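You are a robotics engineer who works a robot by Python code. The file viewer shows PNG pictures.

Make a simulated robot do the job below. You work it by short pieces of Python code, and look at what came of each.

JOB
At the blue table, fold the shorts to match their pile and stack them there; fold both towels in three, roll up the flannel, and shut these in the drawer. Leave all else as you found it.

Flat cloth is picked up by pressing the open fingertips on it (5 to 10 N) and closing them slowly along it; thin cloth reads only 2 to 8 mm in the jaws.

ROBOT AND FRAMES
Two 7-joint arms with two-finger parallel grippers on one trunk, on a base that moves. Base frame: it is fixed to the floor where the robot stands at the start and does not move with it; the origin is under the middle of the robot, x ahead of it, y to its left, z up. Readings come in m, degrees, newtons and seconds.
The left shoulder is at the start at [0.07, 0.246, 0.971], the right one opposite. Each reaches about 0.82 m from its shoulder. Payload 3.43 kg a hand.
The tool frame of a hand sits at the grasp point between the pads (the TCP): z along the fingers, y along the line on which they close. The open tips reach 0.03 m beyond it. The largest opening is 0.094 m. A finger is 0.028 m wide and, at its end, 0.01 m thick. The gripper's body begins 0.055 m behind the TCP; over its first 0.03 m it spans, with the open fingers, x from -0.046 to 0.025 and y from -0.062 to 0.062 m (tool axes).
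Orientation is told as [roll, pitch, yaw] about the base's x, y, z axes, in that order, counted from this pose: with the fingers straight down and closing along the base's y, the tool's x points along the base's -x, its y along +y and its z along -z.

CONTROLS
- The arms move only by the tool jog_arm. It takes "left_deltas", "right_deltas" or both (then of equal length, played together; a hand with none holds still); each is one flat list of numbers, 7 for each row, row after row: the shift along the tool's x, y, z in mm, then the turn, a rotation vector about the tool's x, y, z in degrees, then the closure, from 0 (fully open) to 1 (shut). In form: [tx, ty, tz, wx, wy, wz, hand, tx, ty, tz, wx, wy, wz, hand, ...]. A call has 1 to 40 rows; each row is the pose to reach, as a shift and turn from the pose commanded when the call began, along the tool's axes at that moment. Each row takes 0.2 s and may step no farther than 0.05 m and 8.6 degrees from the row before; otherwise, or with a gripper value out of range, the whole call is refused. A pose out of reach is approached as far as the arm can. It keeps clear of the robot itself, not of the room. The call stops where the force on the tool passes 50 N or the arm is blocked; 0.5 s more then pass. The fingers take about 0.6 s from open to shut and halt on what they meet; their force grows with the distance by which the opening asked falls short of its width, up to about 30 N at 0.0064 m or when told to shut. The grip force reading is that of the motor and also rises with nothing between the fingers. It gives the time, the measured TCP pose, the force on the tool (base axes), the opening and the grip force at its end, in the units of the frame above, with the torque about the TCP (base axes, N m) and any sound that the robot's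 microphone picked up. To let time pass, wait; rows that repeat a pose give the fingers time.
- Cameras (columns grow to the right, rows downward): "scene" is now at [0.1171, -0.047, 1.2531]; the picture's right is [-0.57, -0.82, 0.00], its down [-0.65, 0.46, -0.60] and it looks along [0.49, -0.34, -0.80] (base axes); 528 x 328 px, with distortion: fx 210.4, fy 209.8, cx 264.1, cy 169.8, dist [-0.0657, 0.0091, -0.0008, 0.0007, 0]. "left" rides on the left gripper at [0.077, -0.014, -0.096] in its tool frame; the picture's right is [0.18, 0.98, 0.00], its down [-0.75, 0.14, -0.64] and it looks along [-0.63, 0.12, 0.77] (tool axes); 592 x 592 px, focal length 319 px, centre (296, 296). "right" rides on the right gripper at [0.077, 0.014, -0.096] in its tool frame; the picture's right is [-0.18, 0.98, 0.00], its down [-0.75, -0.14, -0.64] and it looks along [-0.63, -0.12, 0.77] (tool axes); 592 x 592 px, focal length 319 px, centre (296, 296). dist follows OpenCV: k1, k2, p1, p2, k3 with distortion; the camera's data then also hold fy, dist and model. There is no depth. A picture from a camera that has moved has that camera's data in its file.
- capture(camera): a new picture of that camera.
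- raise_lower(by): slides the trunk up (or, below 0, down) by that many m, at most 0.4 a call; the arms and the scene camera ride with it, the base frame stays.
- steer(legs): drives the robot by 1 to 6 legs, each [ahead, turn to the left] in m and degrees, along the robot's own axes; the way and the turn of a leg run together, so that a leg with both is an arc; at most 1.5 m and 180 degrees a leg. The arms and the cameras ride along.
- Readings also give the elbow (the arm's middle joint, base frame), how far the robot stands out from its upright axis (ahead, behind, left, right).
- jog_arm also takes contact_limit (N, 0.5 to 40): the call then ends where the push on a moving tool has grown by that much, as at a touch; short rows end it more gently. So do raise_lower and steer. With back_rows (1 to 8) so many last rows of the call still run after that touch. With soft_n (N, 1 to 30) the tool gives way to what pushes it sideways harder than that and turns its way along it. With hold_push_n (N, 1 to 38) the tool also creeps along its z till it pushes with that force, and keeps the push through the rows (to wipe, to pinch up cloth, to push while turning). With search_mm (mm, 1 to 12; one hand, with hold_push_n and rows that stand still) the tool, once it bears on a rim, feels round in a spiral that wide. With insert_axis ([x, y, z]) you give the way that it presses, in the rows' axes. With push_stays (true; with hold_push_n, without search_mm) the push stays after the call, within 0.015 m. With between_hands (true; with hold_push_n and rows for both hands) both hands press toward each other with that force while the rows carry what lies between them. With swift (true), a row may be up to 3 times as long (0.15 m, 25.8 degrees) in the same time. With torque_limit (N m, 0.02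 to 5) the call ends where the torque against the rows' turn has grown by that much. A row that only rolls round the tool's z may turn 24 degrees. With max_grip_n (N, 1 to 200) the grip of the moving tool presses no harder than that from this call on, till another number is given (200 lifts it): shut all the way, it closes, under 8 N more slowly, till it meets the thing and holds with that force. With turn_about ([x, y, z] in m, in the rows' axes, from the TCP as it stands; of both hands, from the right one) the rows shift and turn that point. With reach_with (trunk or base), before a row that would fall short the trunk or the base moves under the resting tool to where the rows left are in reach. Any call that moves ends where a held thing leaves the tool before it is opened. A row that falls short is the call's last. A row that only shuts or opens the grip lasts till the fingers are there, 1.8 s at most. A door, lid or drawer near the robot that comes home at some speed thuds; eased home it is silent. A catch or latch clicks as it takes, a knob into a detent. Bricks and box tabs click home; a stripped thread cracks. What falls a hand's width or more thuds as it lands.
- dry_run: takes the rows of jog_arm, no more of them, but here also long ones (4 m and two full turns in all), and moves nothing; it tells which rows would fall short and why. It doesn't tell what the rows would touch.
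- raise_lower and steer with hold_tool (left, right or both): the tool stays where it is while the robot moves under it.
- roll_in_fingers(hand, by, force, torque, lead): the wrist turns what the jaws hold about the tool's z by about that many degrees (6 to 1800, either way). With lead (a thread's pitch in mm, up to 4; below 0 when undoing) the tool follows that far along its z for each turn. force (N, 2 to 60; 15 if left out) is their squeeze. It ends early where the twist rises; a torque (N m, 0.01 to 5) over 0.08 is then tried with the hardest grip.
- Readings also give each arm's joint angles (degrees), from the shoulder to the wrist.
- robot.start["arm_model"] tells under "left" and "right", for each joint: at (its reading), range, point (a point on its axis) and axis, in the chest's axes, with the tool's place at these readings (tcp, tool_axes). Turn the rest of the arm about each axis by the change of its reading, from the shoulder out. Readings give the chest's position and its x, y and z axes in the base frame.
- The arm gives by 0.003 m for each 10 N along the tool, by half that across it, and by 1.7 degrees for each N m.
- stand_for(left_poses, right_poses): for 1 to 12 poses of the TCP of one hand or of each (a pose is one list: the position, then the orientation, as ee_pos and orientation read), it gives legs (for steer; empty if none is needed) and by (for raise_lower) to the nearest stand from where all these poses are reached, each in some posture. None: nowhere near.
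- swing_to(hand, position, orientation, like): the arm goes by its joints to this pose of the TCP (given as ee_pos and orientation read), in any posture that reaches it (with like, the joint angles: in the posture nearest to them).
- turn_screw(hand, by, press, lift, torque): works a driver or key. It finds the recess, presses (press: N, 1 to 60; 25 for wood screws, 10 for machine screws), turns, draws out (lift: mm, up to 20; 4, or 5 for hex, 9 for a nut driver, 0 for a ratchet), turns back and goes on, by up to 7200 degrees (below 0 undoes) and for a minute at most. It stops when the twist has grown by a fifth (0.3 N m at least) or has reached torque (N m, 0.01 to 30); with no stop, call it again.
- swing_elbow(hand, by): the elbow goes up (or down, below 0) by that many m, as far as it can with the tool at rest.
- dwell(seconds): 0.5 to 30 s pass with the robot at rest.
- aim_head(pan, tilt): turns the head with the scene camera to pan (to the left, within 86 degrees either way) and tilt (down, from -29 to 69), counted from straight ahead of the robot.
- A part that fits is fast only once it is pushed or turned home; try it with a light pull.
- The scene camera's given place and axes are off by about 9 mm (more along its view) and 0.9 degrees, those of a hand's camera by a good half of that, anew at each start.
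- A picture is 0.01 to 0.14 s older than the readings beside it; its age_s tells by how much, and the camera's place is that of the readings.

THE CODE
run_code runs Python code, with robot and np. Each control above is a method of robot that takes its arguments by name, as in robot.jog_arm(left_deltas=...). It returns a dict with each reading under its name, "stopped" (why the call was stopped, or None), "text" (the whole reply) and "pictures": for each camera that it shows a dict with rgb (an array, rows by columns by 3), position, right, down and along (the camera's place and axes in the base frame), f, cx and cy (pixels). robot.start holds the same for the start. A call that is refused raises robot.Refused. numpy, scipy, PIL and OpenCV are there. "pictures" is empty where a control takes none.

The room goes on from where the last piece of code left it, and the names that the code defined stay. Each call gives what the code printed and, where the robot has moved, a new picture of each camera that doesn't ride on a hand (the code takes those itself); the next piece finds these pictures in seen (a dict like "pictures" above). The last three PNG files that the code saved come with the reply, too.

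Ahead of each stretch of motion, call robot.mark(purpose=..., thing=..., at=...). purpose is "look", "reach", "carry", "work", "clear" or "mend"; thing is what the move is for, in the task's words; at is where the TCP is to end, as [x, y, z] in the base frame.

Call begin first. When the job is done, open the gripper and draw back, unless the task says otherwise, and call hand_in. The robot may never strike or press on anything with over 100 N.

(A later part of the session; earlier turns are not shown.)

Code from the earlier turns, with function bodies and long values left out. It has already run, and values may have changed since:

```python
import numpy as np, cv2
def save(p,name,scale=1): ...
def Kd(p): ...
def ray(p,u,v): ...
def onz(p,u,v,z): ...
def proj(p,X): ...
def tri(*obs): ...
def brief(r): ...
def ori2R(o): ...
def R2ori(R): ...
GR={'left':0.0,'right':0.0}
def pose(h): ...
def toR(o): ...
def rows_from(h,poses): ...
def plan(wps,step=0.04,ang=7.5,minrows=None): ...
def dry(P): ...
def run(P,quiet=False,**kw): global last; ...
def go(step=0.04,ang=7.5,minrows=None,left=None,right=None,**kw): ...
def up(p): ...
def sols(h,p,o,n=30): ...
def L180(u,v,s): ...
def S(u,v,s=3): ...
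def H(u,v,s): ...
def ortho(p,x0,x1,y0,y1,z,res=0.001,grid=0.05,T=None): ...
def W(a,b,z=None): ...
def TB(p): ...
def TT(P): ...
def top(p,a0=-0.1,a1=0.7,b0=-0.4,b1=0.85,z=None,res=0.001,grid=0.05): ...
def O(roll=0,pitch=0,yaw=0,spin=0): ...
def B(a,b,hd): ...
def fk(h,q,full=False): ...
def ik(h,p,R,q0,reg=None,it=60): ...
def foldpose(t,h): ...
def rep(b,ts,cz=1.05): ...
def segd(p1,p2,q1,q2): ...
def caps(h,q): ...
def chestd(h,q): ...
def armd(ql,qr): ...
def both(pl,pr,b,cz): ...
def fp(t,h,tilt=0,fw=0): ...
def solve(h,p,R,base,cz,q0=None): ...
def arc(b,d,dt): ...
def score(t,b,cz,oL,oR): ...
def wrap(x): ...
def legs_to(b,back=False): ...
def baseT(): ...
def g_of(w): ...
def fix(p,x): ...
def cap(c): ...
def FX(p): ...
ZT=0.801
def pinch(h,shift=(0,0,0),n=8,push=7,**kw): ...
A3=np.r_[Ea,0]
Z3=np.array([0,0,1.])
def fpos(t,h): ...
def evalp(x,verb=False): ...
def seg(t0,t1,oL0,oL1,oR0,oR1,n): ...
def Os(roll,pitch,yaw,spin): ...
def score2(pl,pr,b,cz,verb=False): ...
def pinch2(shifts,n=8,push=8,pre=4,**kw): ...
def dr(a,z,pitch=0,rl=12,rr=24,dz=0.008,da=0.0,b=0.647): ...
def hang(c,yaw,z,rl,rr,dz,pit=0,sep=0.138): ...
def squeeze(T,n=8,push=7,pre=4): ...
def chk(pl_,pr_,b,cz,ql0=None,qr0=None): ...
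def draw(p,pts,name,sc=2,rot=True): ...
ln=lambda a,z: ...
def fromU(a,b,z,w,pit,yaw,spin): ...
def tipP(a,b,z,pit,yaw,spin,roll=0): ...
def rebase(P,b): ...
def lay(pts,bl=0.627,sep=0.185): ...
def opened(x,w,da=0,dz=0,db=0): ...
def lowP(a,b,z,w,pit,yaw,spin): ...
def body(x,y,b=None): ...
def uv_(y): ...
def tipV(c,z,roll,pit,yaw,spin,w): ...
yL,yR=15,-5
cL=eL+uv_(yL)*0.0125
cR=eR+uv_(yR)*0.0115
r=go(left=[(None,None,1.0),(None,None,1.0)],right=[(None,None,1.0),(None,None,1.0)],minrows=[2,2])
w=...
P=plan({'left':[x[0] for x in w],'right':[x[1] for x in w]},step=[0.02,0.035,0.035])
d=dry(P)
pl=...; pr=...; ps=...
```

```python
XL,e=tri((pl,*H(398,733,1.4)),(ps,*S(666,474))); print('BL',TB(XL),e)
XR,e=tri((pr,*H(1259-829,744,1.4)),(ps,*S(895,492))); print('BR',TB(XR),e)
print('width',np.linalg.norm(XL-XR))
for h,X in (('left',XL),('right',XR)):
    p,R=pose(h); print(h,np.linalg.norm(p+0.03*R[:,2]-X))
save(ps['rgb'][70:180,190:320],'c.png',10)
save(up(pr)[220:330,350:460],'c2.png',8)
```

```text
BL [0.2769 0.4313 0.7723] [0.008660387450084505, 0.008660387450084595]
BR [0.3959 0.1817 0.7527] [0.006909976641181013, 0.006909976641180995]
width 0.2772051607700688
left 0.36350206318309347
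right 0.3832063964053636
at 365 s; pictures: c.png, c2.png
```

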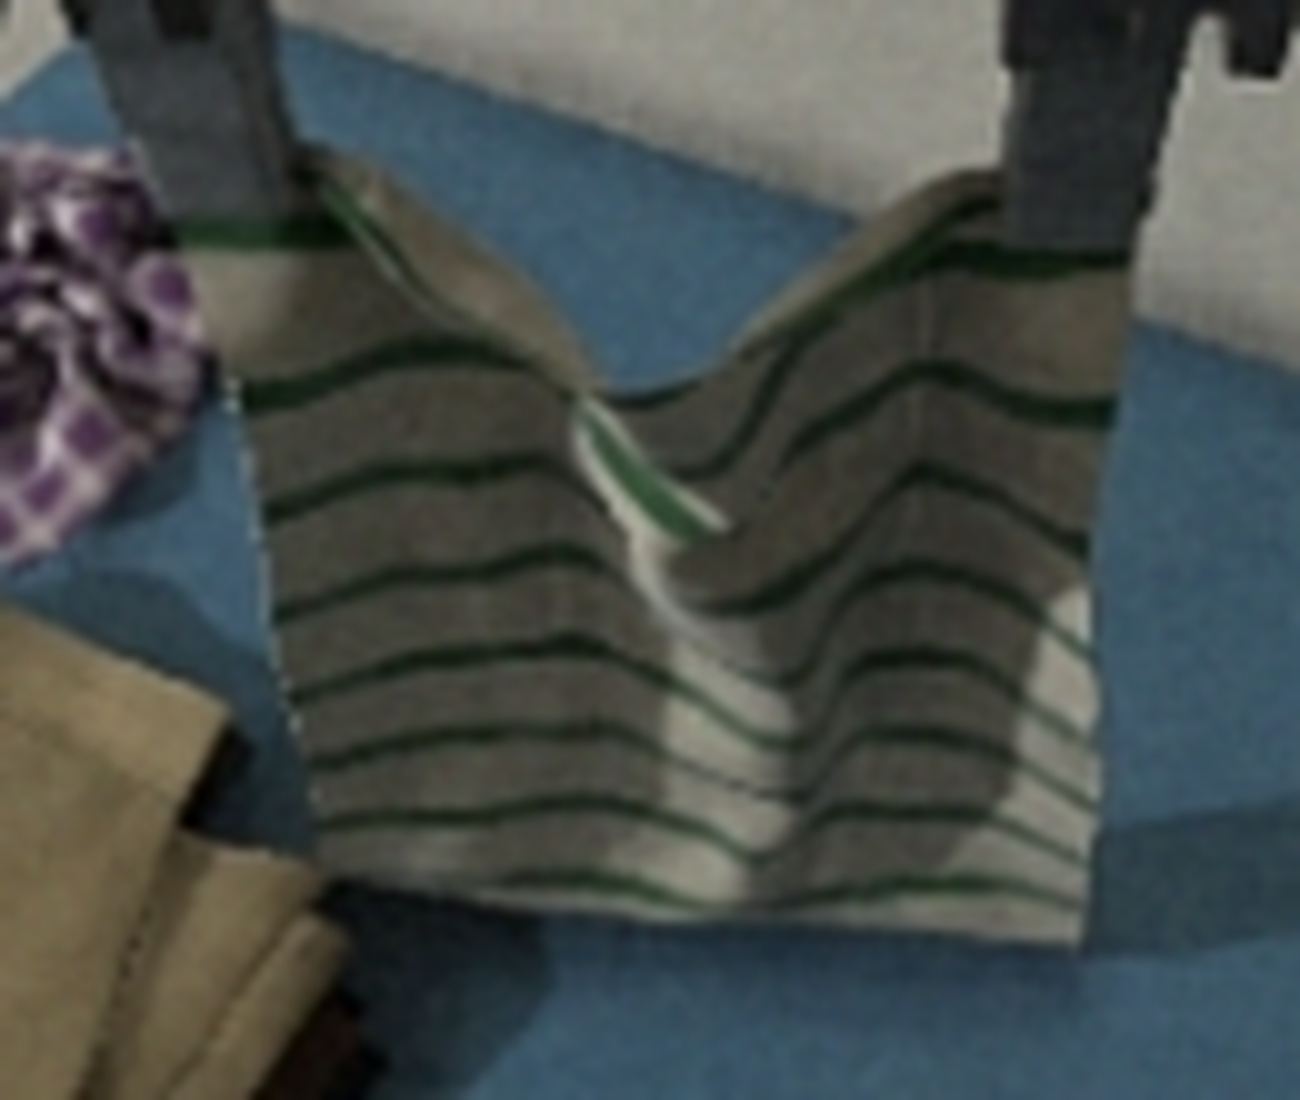

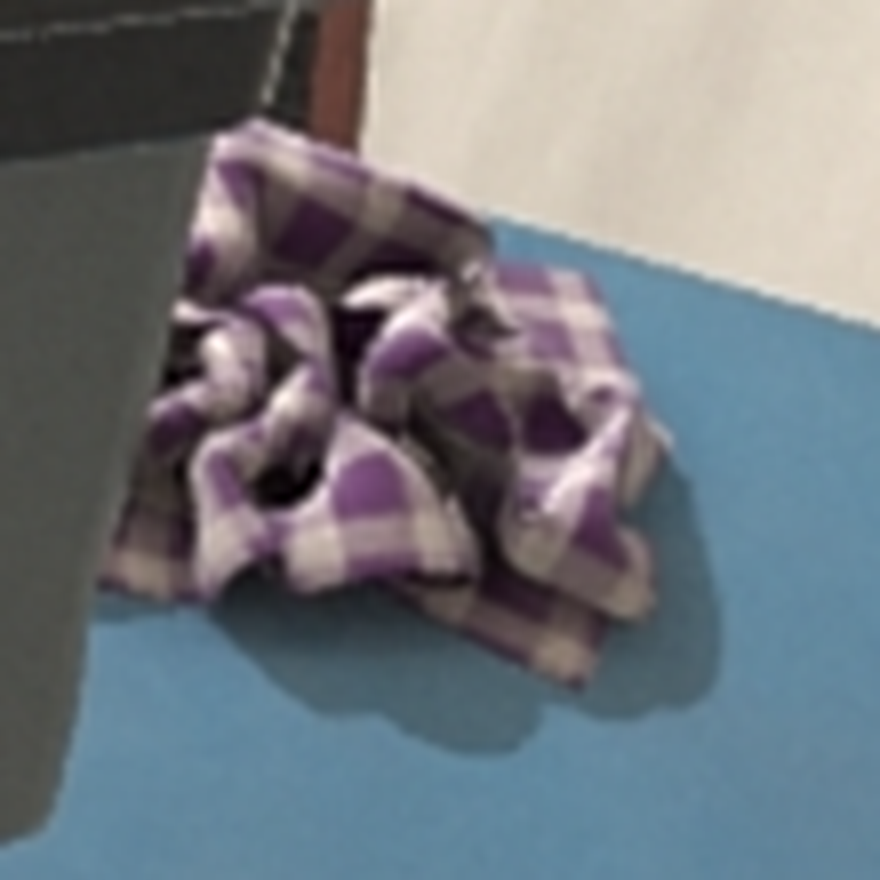

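```python
XL=onz(pl,*H(398,733,1.4),0.803); XR=onz(pr,*H(1259-829,744,1.4),0.803); print(TB(XL),TB(XR),np.linalg.norm(XL-XR))
XL2=onz(pl,*H(447,737,1.4),0.803); XR2=onz(pr,*H(1214-829,748,1.4),0.803); print(TB(XL2),TB(XR2),np.linalg.norm(XL2-XR2))
a=onz(ps,*S(666,474),0.803); b=onz(ps,*S(895,492),0.803); print(TB(a),TB(b),np.linalg.norm(a-b))
save(np.hstack([up(pl)[350:550,230:400],up(pr)[350:550,220:390]]),'h.png',5)
```

```text
[0.2779 0.427  0.803 ] [0.3886 0.1811 0.803 ] 0.2696561605211254
[0.2433 0.4057 0.803 ] [0.3536 0.1679 0.803 ] 0.26216731229611756
[0.2538 0.4176 0.803 ] [0.3622 0.1679 0.803 ] 0.27225217261670936
at 365 s; pictures: h.png
```

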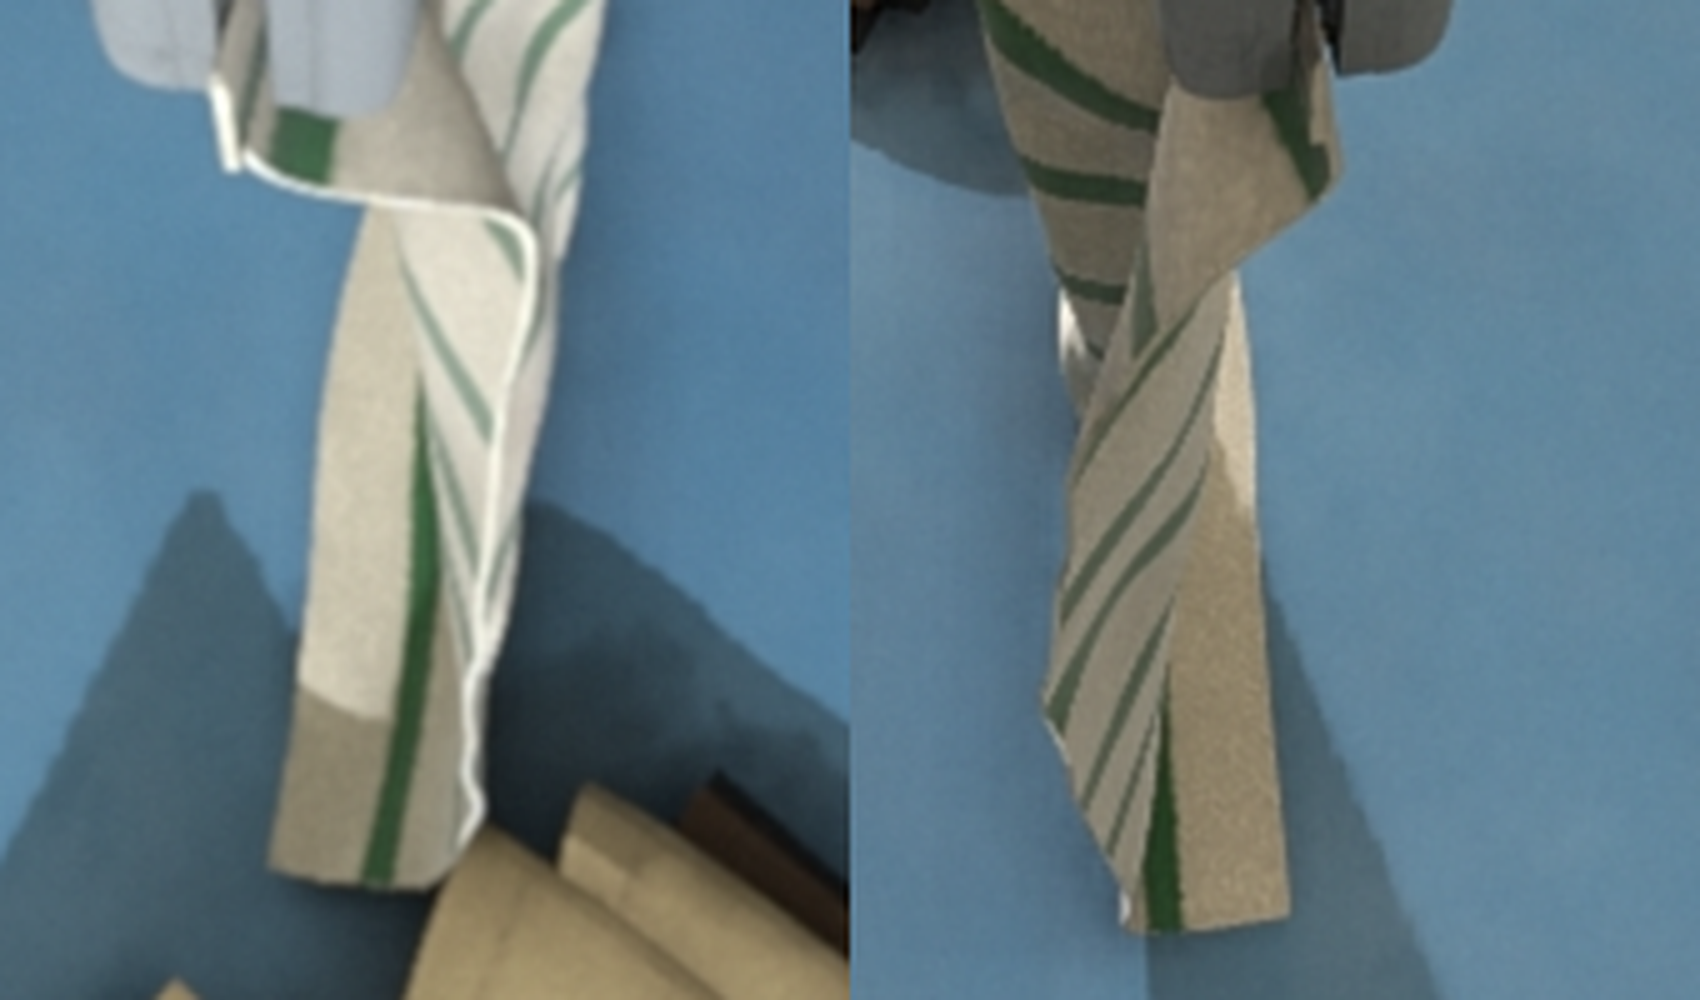

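```python
w=[hang(body(0.52,0.0),27.8,1.235,0,0,0,pit=16,sep=0.226)]
P=plan({'left':[x[0] for x in w],'right':[x[1] for x in w]},step=0.025)
d=dry(P); print(d['text'][:600])
if 'short' not in d['text']:
    run(P)
    b0=baseT()
    last=robot.steer(legs=[[-0.205,0.0],[0.0,float(-b0[2])]]); brief(last); print(baseT())
    pl=cap('left'); pr=cap('right'); ps=cap('scene')
    save(np.hstack([up(pl),up(pr)]),'h.png',1.4)
    save(ps,'s.png',3)
```

```text
DRY 4 rows: every row is in reach
every row is in reach
stopped None; time_s 367.9; 
left [0.7768, 0.0176, 1.2347] [15.7, 0.1, -66.3] F [-1.1, 1.6, -0.1] open 0.0027 grip 29.9 q [114.0, 29.3, 102.8, 85.0, -32.2, -137.2, 19.5]
right [0.8664, -0.1904, 1.2347] [-15.8, 0.0, 113.6] F [0.1, -0.5, 0.0] open 0.0027 grip 10.3 q [135.4, 29.8, 74.1, 85.7, -28.2, -111.8, -1.0]
base [0.3429, -0.2931, 23.3] chest [0.3405, -0.2925, 1.1516] out [0.56, 0.27, 0.44, 0.44] head [0.0, 60.0]
EXTRA ["left joints allow a turn about the tool's z of: [210.0, -220.0]", "right joints allow a turn about the tool's z of: [220.0, -210.0]"]
stopped None; time_s 371.4; 
left [0.6832, -0.3019, 1.2352] [15.7, 0.1, -93.8] F [-0.4, 1.9, 0.2] open 0.0027 grip 29.7 q [114.1, 29.3, 102.7, 84.9, -32.1, -137.1, 19.5]
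right [0.6662, -0.528, 1.2343] [-15.8, 0.0, 85.5] F [0.1, -1.3, 0.5] open 0.0027 grip 11.1 q [135.6, 29.7, 73.8, 85.8, -28.1, -111.7, -0.6]
base [0.1506, -0.3751, -4.1] chest [0.1529, -0.3748, 1.1516] out [0.56, 0.27, 0.44, 0.44] head [0.0, 60.0]
[-0.3357 -0.061   0.3   ]
at 372 s; pictures: scene, h.png, s.png
```

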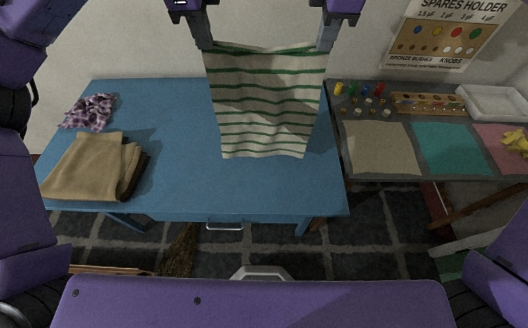

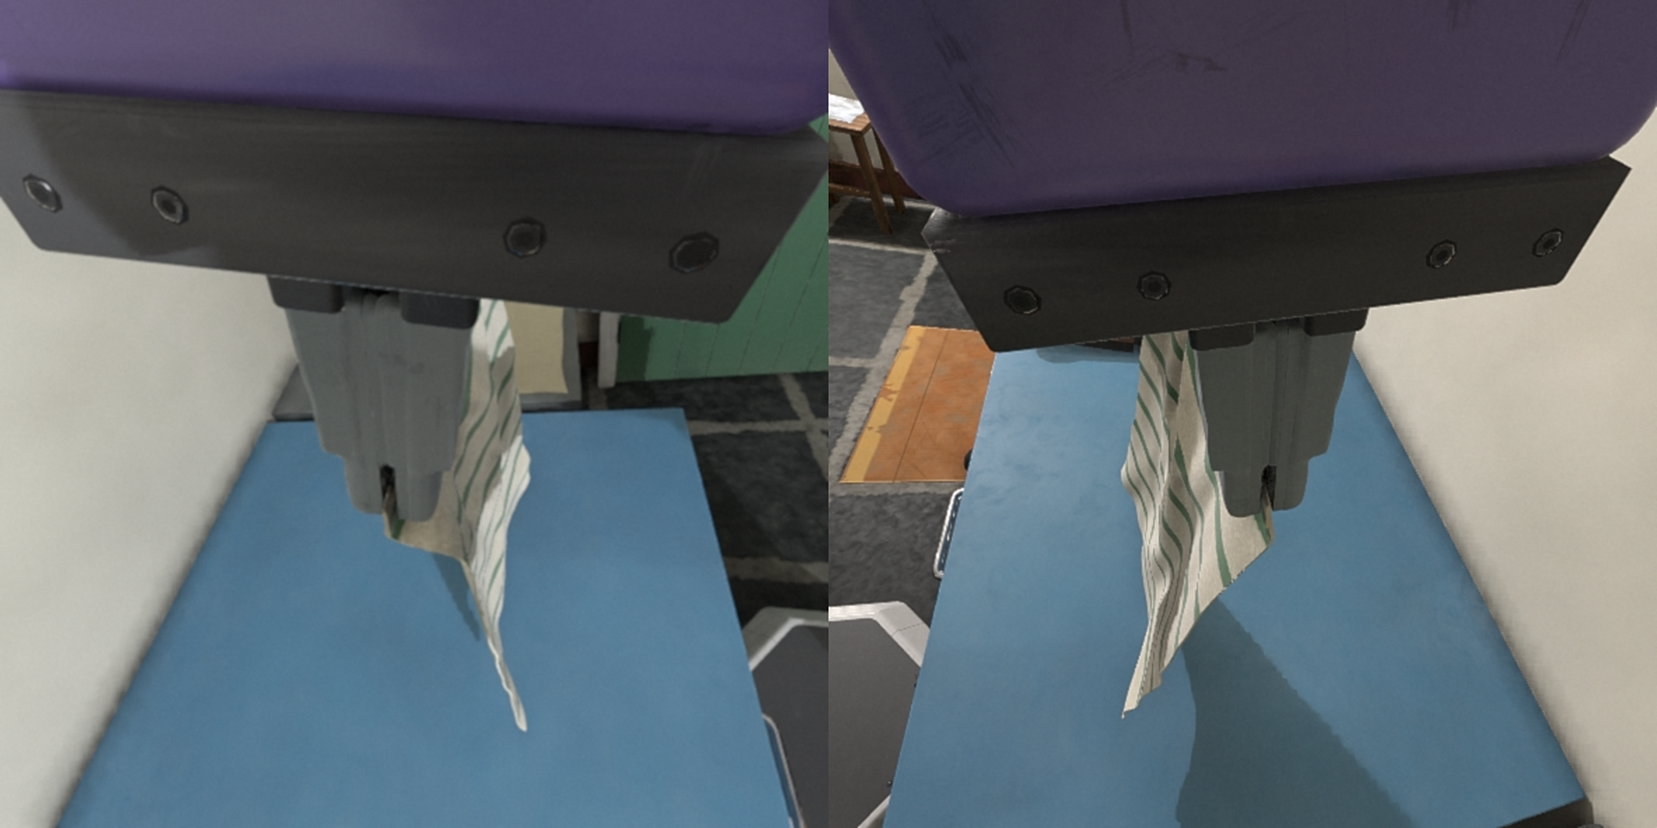

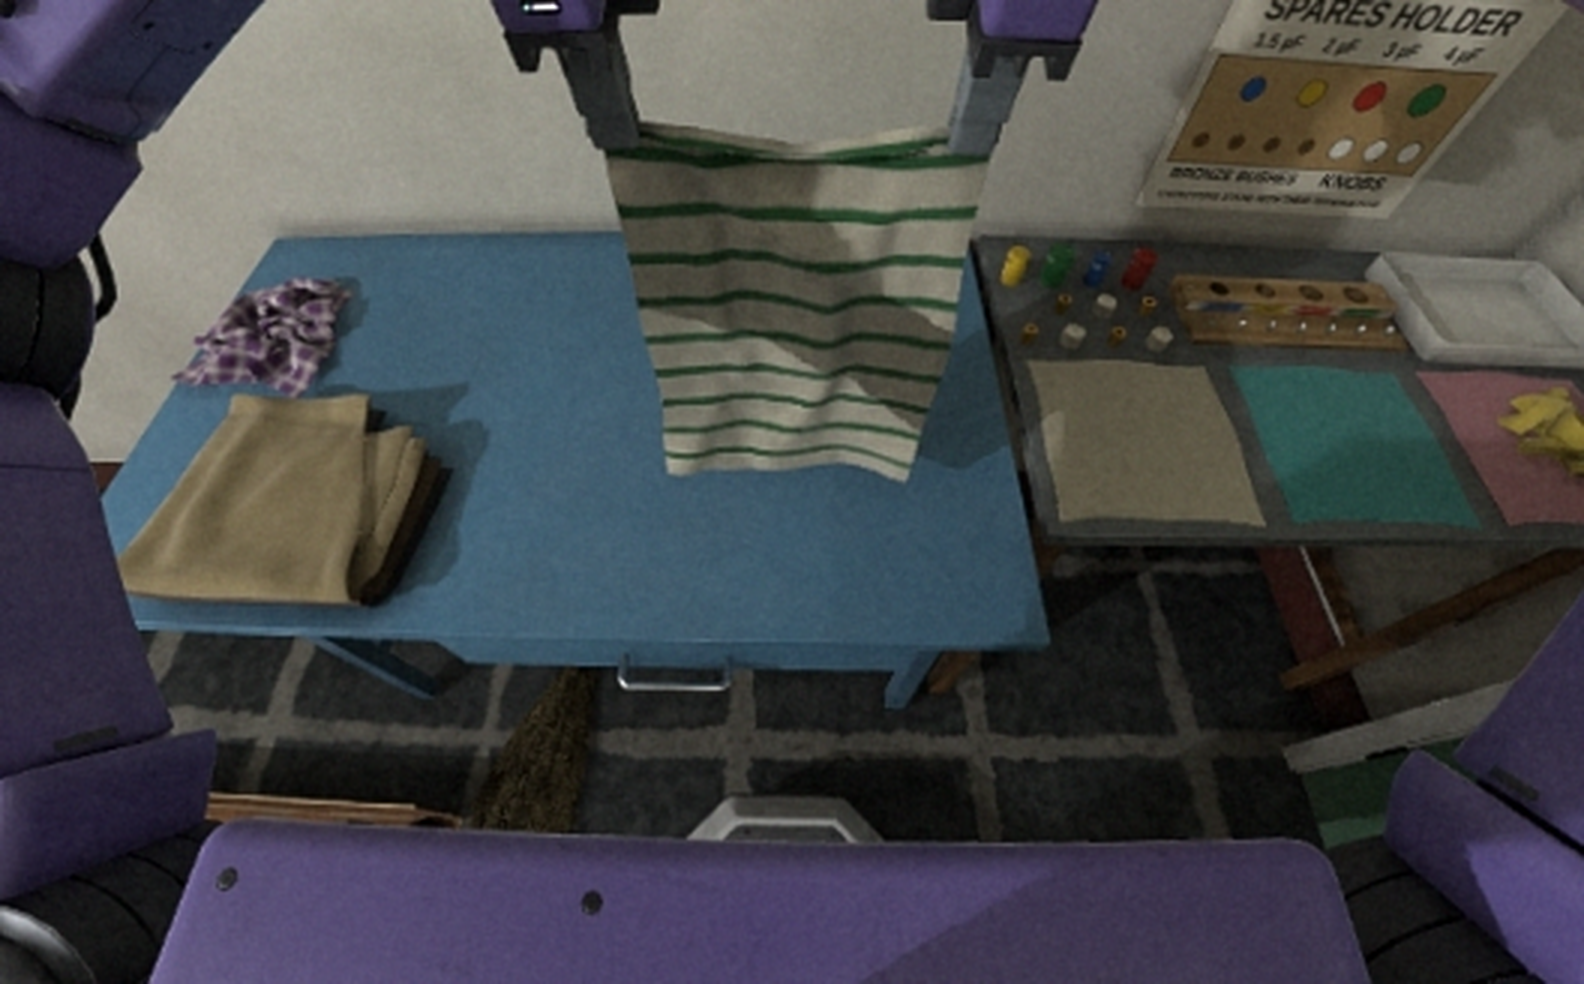

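```python
XL,e=tri((pl,*H(524,730,1.4)),(ps,*S(670,475))); print('BL',TB(XL),e)
XR,e=tri((pr,*H(1123-829,718,1.4)),(ps,*S(906,482))); print('BR',TB(XR),e)
print('width',np.linalg.norm(XL-XR))
for h,X in (('left',XL),('right',XR)):
    p,R=pose(h); print(h,TB(p+0.03*R[:,2]),np.linalg.norm(p+0.03*R[:,2]-X))
def two(a,h,pit,bc,sep,g=None,roll=0):
    "both hands by their fingertips: a, height over the table, pitch (minus = pointing away)"
    Rl=O(-roll,pit,0,-90); Rr=O(roll,pit,0,90)
    return (W(a,bc+sep/2,ZT+h)-0.03*Rl[:,2],Rl,g),(W(a,bc-sep/2,ZT+h)-0.03*Rr[:,2],Rr,g)
def PL(w,**k): return plan({'left':[x[0] for x in w],'right':[x[1] for x in w]},**k)
bc=-0.15; sep=0.229
w=[two(a,h,p,bc,sep) for a,h,p in [(0.385,0.385,-32),(0.36,0.362,-30),(0.29,0.33,-22),(0.20,0.28,-14),(0.10,0.205,-6),(0.02,0.135,0),(-0.03,0.10,4)]]
P=PL(w,step=0.03); print(dry(P)['text'][:500])
```

```text
BL [0.1888 0.0737 0.8302] [0.006971705938147282, 0.006971705938147193]
BR [ 0.1783 -0.1858  0.8364] [0.0024708593072901384, 0.00247085930729005]
width 0.259813691876612
left [0.1978 0.0529 1.2063] 0.37675464919493656
right [ 0.1983 -0.1739  1.2054] 0.3697301909399051
DRY 27 rows: every row is in reach
every row is in reach
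at 374 s; pictures: scene
```

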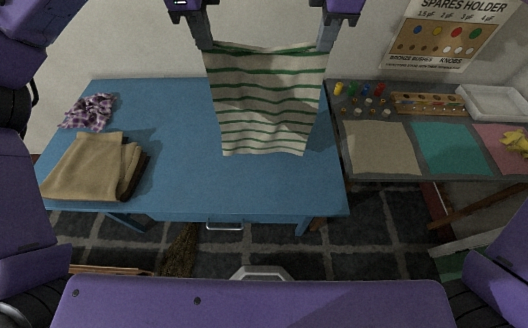

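```python
robot.mark(purpose='work',thing='green-striped towel (lay flat)',at=[float(x) for x in W(-0.03,bc,0.93)])
w=[two(a,h,p,bc,sep) for a,h,p in [(0.385,0.392,-32),(0.352,0.368,-30),(0.29,0.338,-22),(0.20,0.285,-14),(0.10,0.21,-6),(0.02,0.14,0),(-0.03,0.10,4)]]
P=PL(w,step=0.03); d=dry(P); print(d['text'][:300])
if 'short' not in d['text']:
    run(P)
    pl=cap('left'); pr=cap('right'); ps=cap('scene')
    save(np.hstack([up(pl),up(pr)]),'h.png',1.4)
    save(np.hstack([top(p,-0.1,0.4,-0.35,0.05,z=0.803,res=0.0007) for p in (ps,pl,pr)]),'t.png',1)
```

```text
DRY 28 rows: every row is in reach
every row is in reach
stopped None; time_s 380.6; 
left [0.4588, -0.3728, 0.9314] [-4.0, -0.1, -94.4] F [-0.1, -0.4, 0.0] open 0.0027 grip 30.2 q [82.1, 28.6, 90.9, 126.8, -57.3, -111.2, 44.1]
right [0.4427, -0.6011, 0.9307] [4.0, 0.2, 85.6] F [-0.1, -0.2, 0.0] open 0.0027 grip 11.0 q [118.0, 68.4, 55.1, 143.8, -59.0, -93.6, 10.0]
base [0.1506, -0.375, -4.1] chest [0.153, -0.3742, 1.1507] out [0.4, 0.27, 0.42, 0.58] head [0.0, 60.0]
EXTRA ["left joints allow a turn about the tool's z of: [240.0, -210.0]", "right joints allow a turn about the tool's z of: [270.0, -180.0]"]
at 381 s; pictures: scene, h.png, t.png
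```

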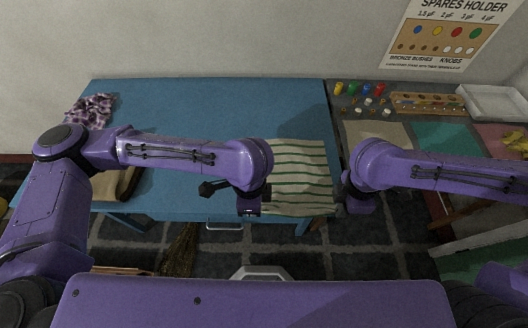

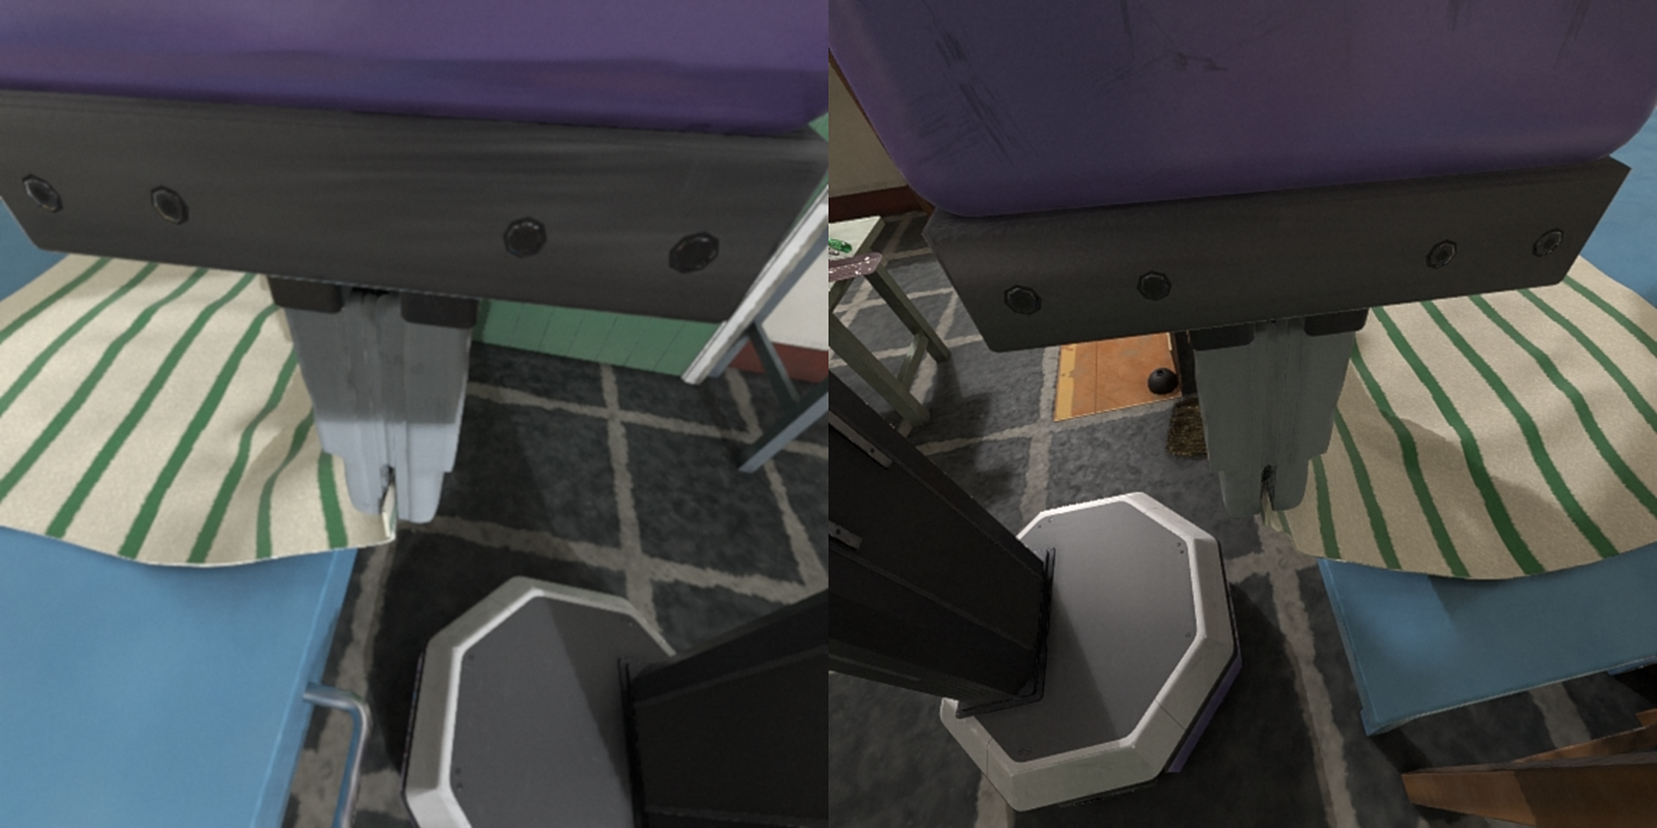

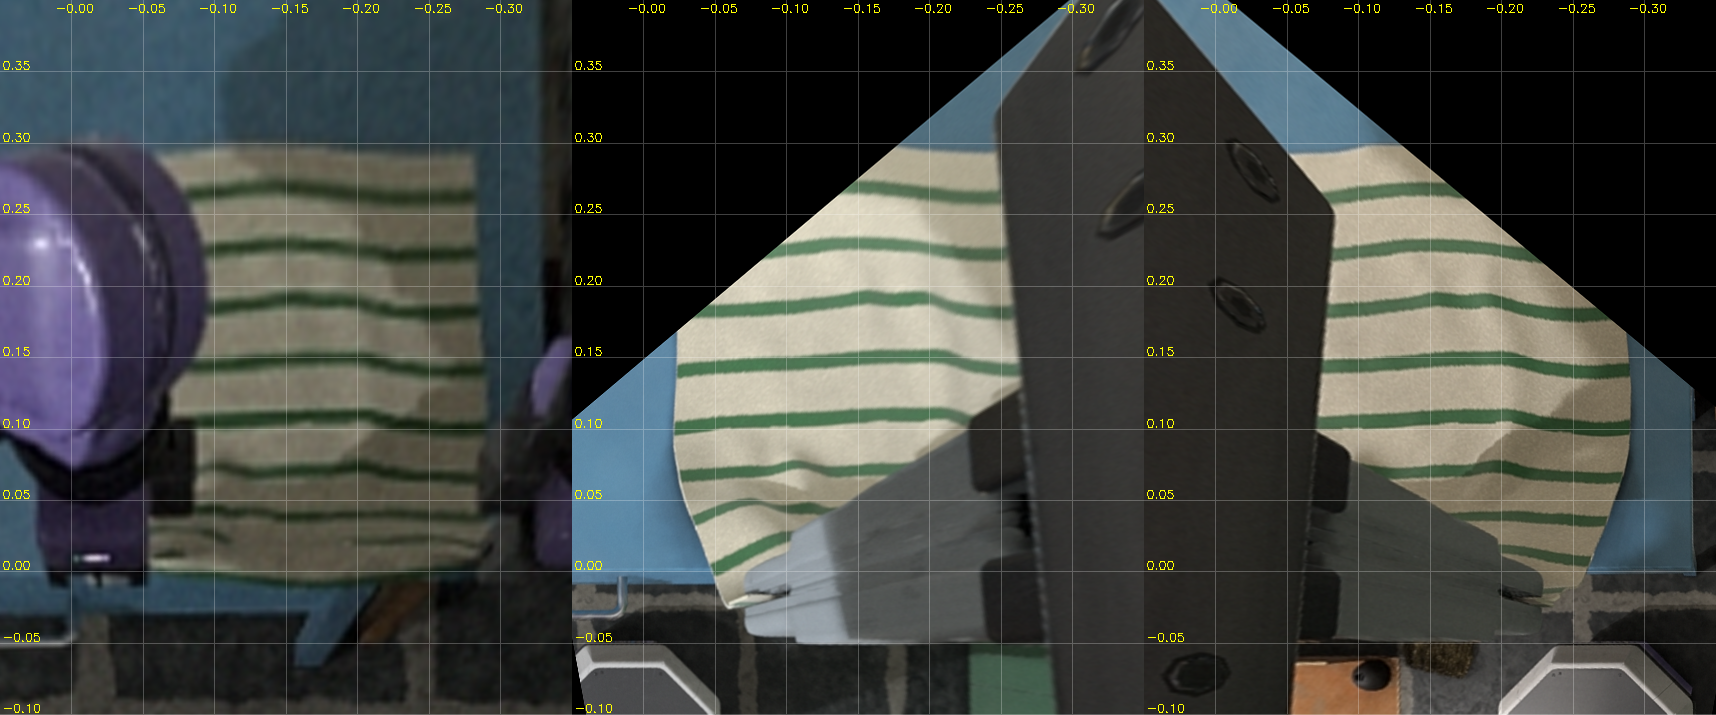

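```python
def rel(x,w,w0=0.003,back=0,dz=0,da=0):
    "open with the lower finger staying put, then draw back along the fingers"
    p,R,g=x; n=R[:,1]*np.sign(R[2,1]); return (p+n*(w-w0)/2-R[:,2]*back+Z3*dz+A3*da,R,g_of(w))
robot.mark(purpose='work',thing='green-striped towel (first fold)',at=[float(x) for x in W(0.138,bc,0.835)])
for pf in (45,38,30):
    w=[two(a,h,p,bc,sep) for a,h,p in [(0.0,0.099,10),(0.035,0.091,18),(0.075,0.07,pf-15),(0.104,0.04,pf-5),(0.117,0.014,pf)]]
    P=PL(w,step=0.02,ang=6); d=dry(P); print(pf,d['text'][:300])
    if 'short' not in d['text']: break
if 'short' not in d['text']:
    run(P)
    pl=cap('left'); pr=cap('right'); ps=cap('scene')
    save(np.hstack([up(pl),up(pr)]),'h.png',1.4)
    save(np.hstack([top(p,-0.1,0.4,-0.35,0.05,z=0.805,res=0.0007) for p in (ps,pl,pr)]),'t.png',1)
```

```text
DRY 13 rows: every row is in reach
45 every row is in reach
stopped None; time_s 383.8; 
left [0.6258, -0.3861, 0.8361] [-44.9, 0.0, -94.4] F [-0.5, -3.4, -1.7] open 0.0027 grip 29.9 q [72.5, -1.2, 87.1, 38.1, -15.4, -140.7, 6.2]
right [0.6068, -0.614, 0.8368] [45.0, -0.2, 85.6] F [0.4, 0.6, -1.9] open 0.0027 grip 10.8 q [90.1, 24.2, 54.5, 62.3, -6.5, -121.7, -19.8]
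base [0.1506, -0.3751, -4.1] chest [0.1529, -0.3743, 1.1516] out [0.66, 0.27, 0.31, 0.42] head [0.0, 60.0]
EXTRA ["left joints allow a turn about the tool's z of: [200.0, -190.0]", "right joints allow a turn about the tool's z of: [230.0, -190.0]"]
at 384 s; pictures: scene, h.png, t.png
```

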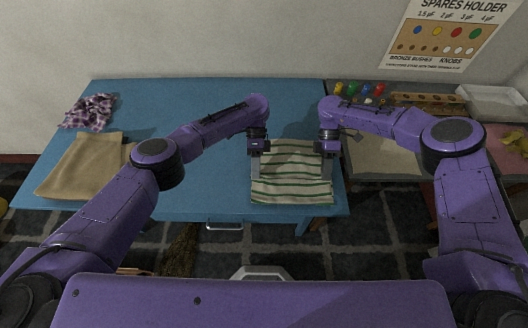

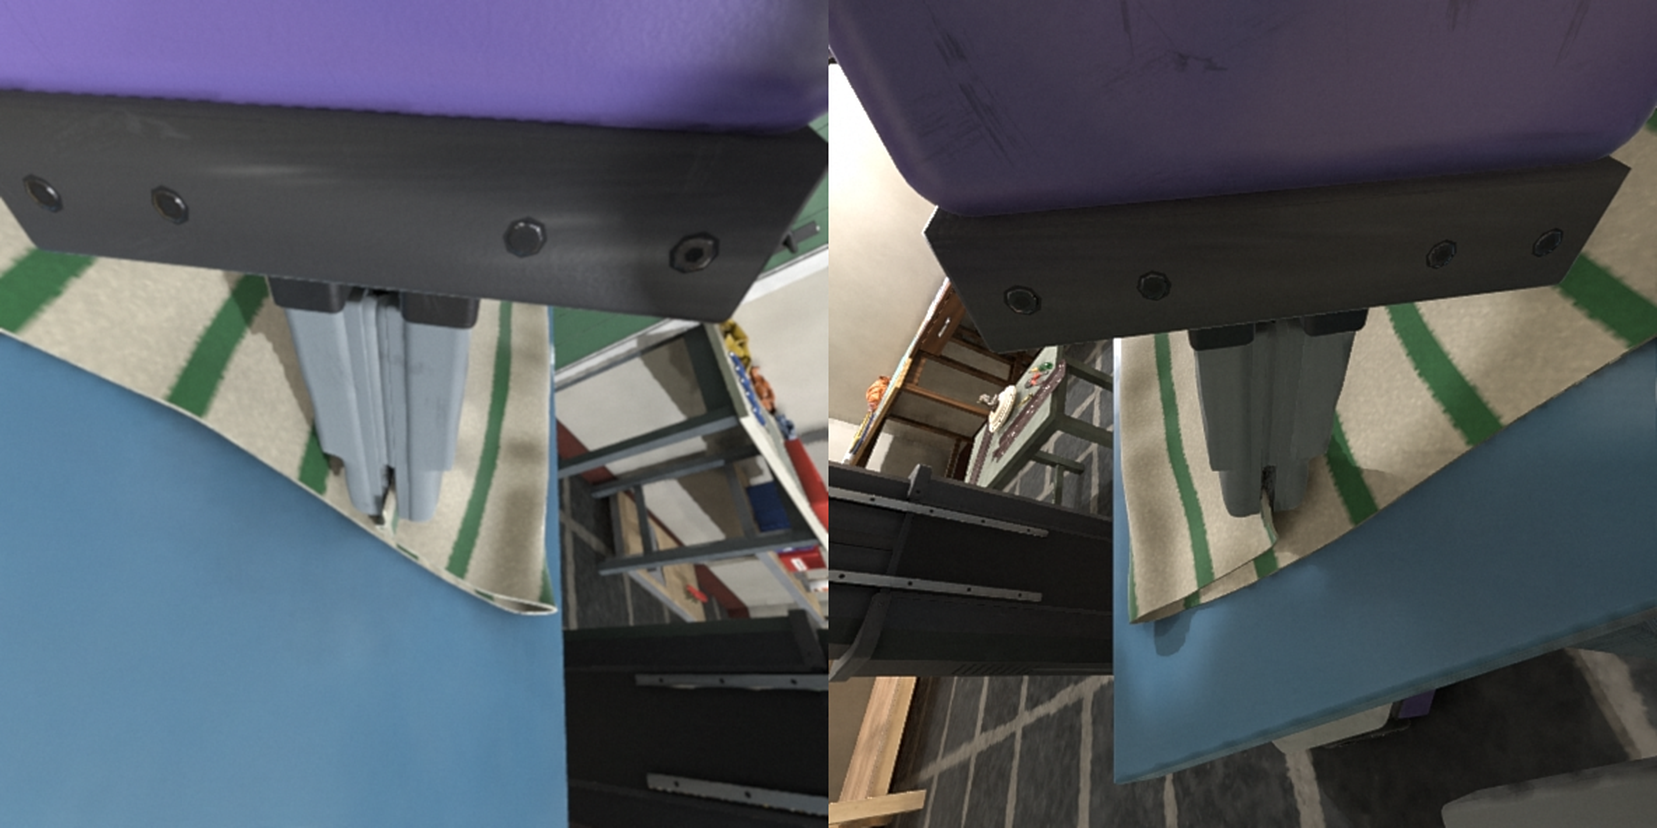

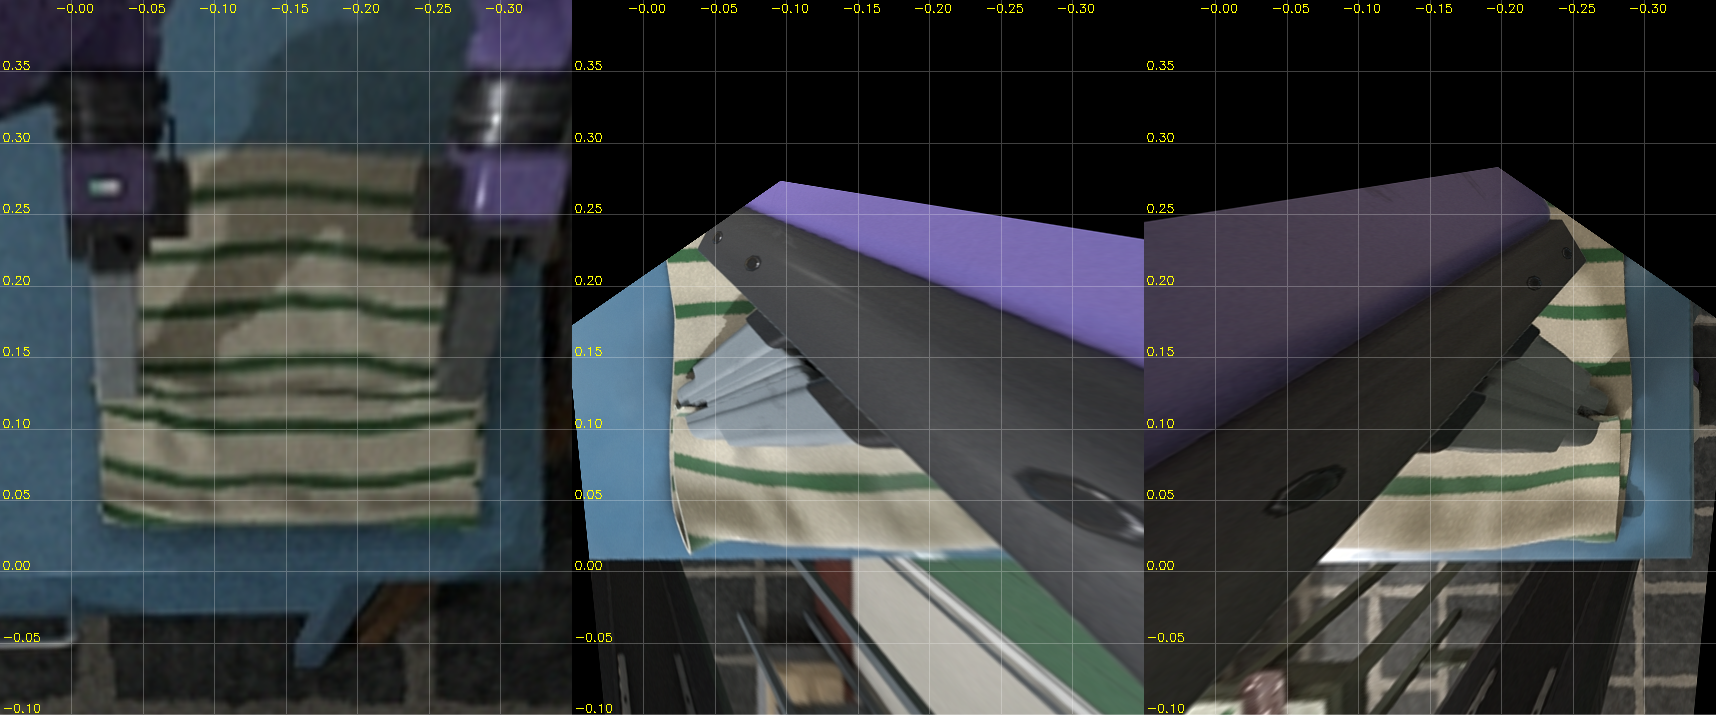

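```python
robot.mark(purpose='reach',thing='green-striped towel (far corners)',at=[float(x) for x in W(0.28,bc,0.835)])
x=w[-1]
w2=[(rel(x[0],0.03),rel(x[1],0.03)),(rel(x[0],0.035,back=0.012,da=0.025),rel(x[1],0.035,back=0.012,da=0.025)),two(0.21,0.05,15,bc,0.232,g_of(0.046))]
P=PL(w2,step=[0.01,0.015,0.03],ang=7,minrows=[3,2,2]); d=dry(P); print(d['text'][:300])
if 'short' not in d['text']:
    run(P)
    pl=cap('left'); pr=cap('right'); ps=cap('scene')
    save(np.hstack([up(pl),up(pr)]),'h.png',1.4)
    save(np.hstack([top(p,-0.1,0.4,-0.35,0.05,z=0.805,res=0.0007) for p in (ps,pl,pr)]),'t.png',1)
```

```text
DRY 11 rows: every row is in reach
every row is in reach
stopped None; time_s 386.9; 
left [0.7043, -0.3907, 0.8799] [-15.1, 0.0, -94.5] F [-0.8, -0.9, -0.8] open 0.0459 grip 0.0 q [81.2, 6.7, 88.7, 54.6, -47.0, -114.2, -4.8]
right [0.6877, -0.6218, 0.8798] [15.1, 0.1, 85.5] F [-0.1, 0.0, -0.2] open 0.0456 grip 0.1 q [99.8, 30.5, 58.6, 72.5, -34.8, -96.2, -26.6]
base [0.1506, -0.3751, -4.1] chest [0.1531, -0.3743, 1.1518] out [0.66, 0.27, 0.32, 0.45] head [0.0, 60.0]
EXTRA ["left joints allow a turn about the tool's z of: [180.0, -210.0]", "right joints allow a turn about the tool's z of: [250.0, -160.0]"]
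at 387 s; pictures: scene, h.png, t.png
```

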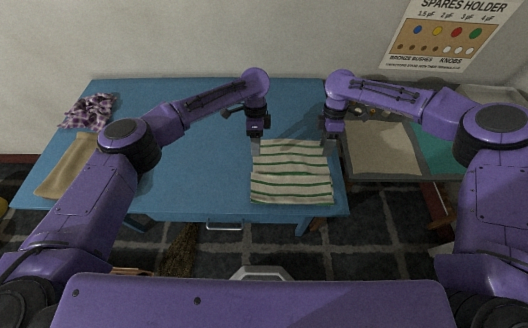

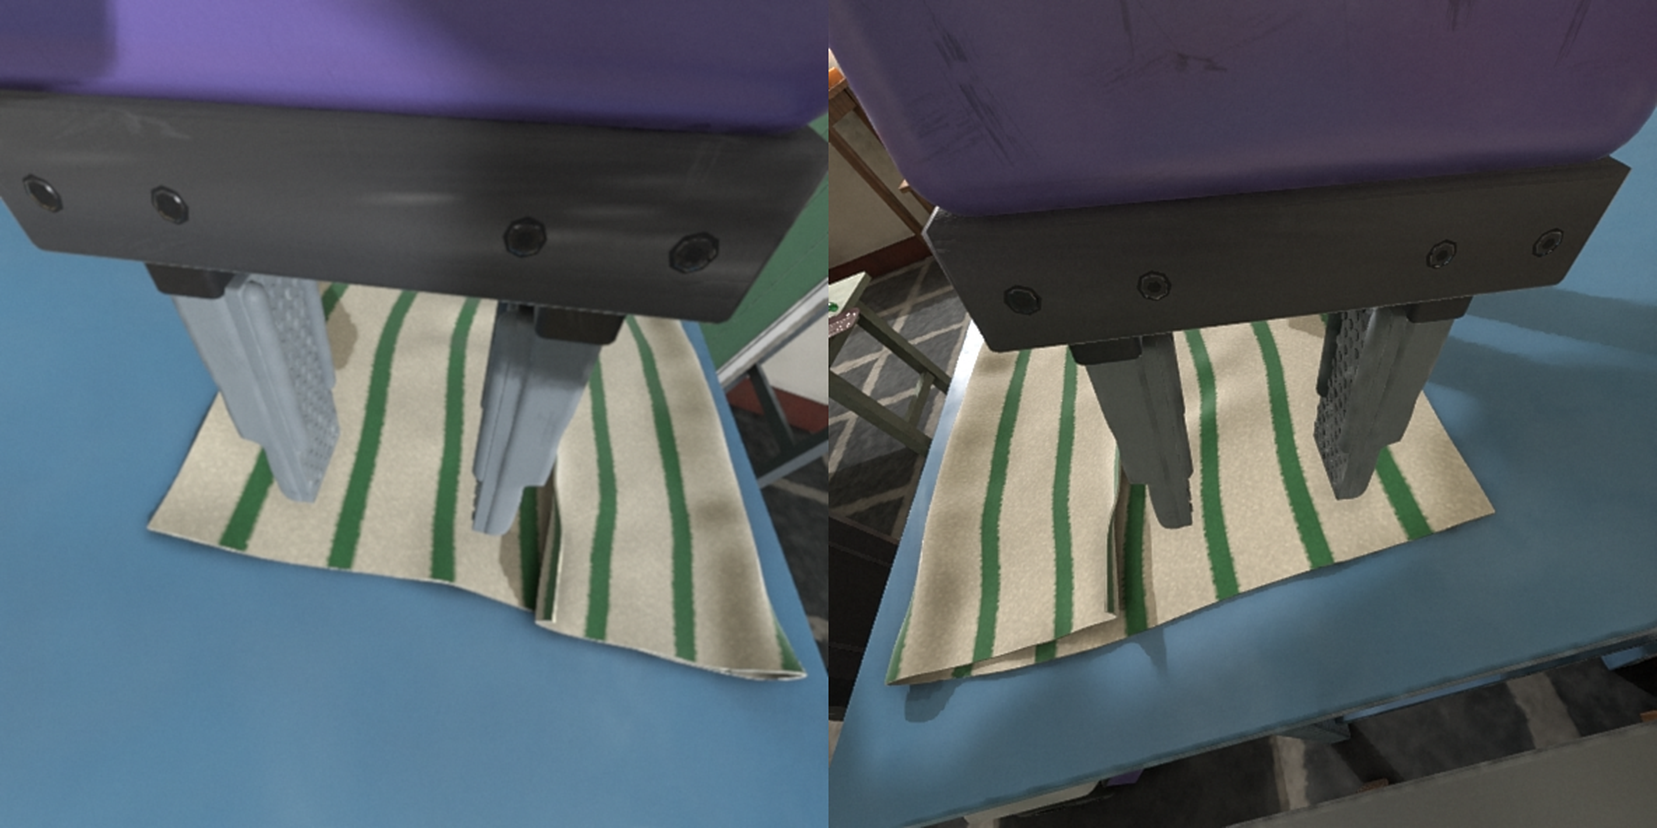

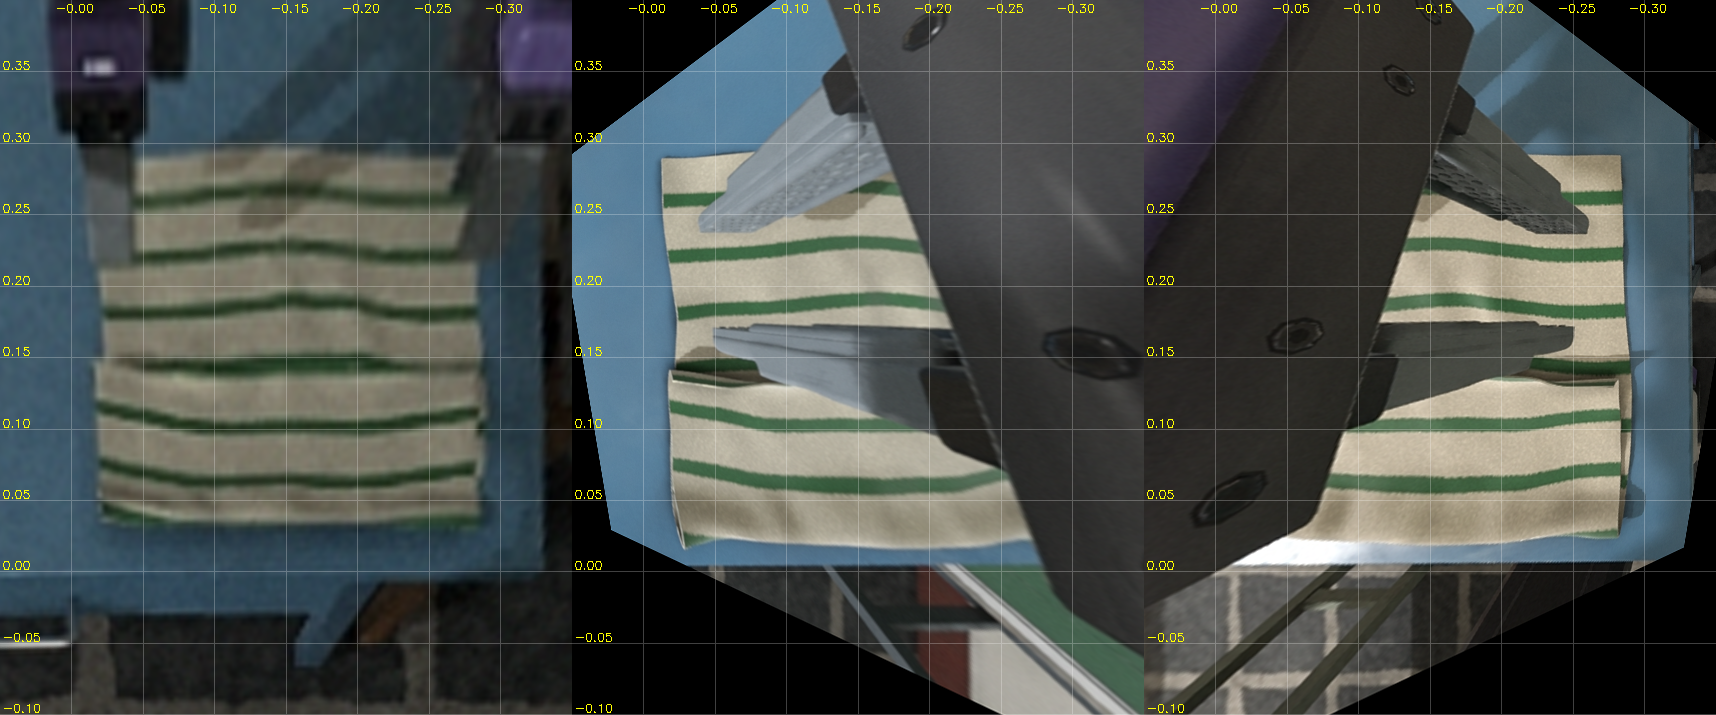

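```python
a=up(pl)[340:500,340:500]; b=up(pr)[330:490,120:280]
save(np.hstack([a,b]),'h.png',5.5)
print(TB(onz(pl,*H(148,527,1.4),0.803)),TB(onz(pr,*H(1495-829,512,1.4),0.803)))
print(TB(onz(pl,*H(537,622,1.4),0.806)),TB(onz(pr,*H(1116-829,616,1.4),0.806)))
print(TB(onz(pl,*H(805,677,1.4),0.806)),TB(onz(pr,*H(886-829,685,1.4),0.806)))
X,e=tri((pl,*H(805,677,1.4)),(ps,*S(250.5,199.5,1))); print(TB(X),e)
```

```text
[ 0.2899 -0.0136  0.803 ] [ 0.2921 -0.2825  0.803 ]
[ 0.1411 -0.0181  0.806 ] [ 0.1346 -0.2814  0.806 ]
[ 0.0183 -0.0269  0.806 ] [ 0.0259 -0.2824  0.806 ]
[ 0.0376 -0.0217  0.8214] [0.001000854321317157, 0.0010008543213171485]
at 387 s; pictures: h.png
```

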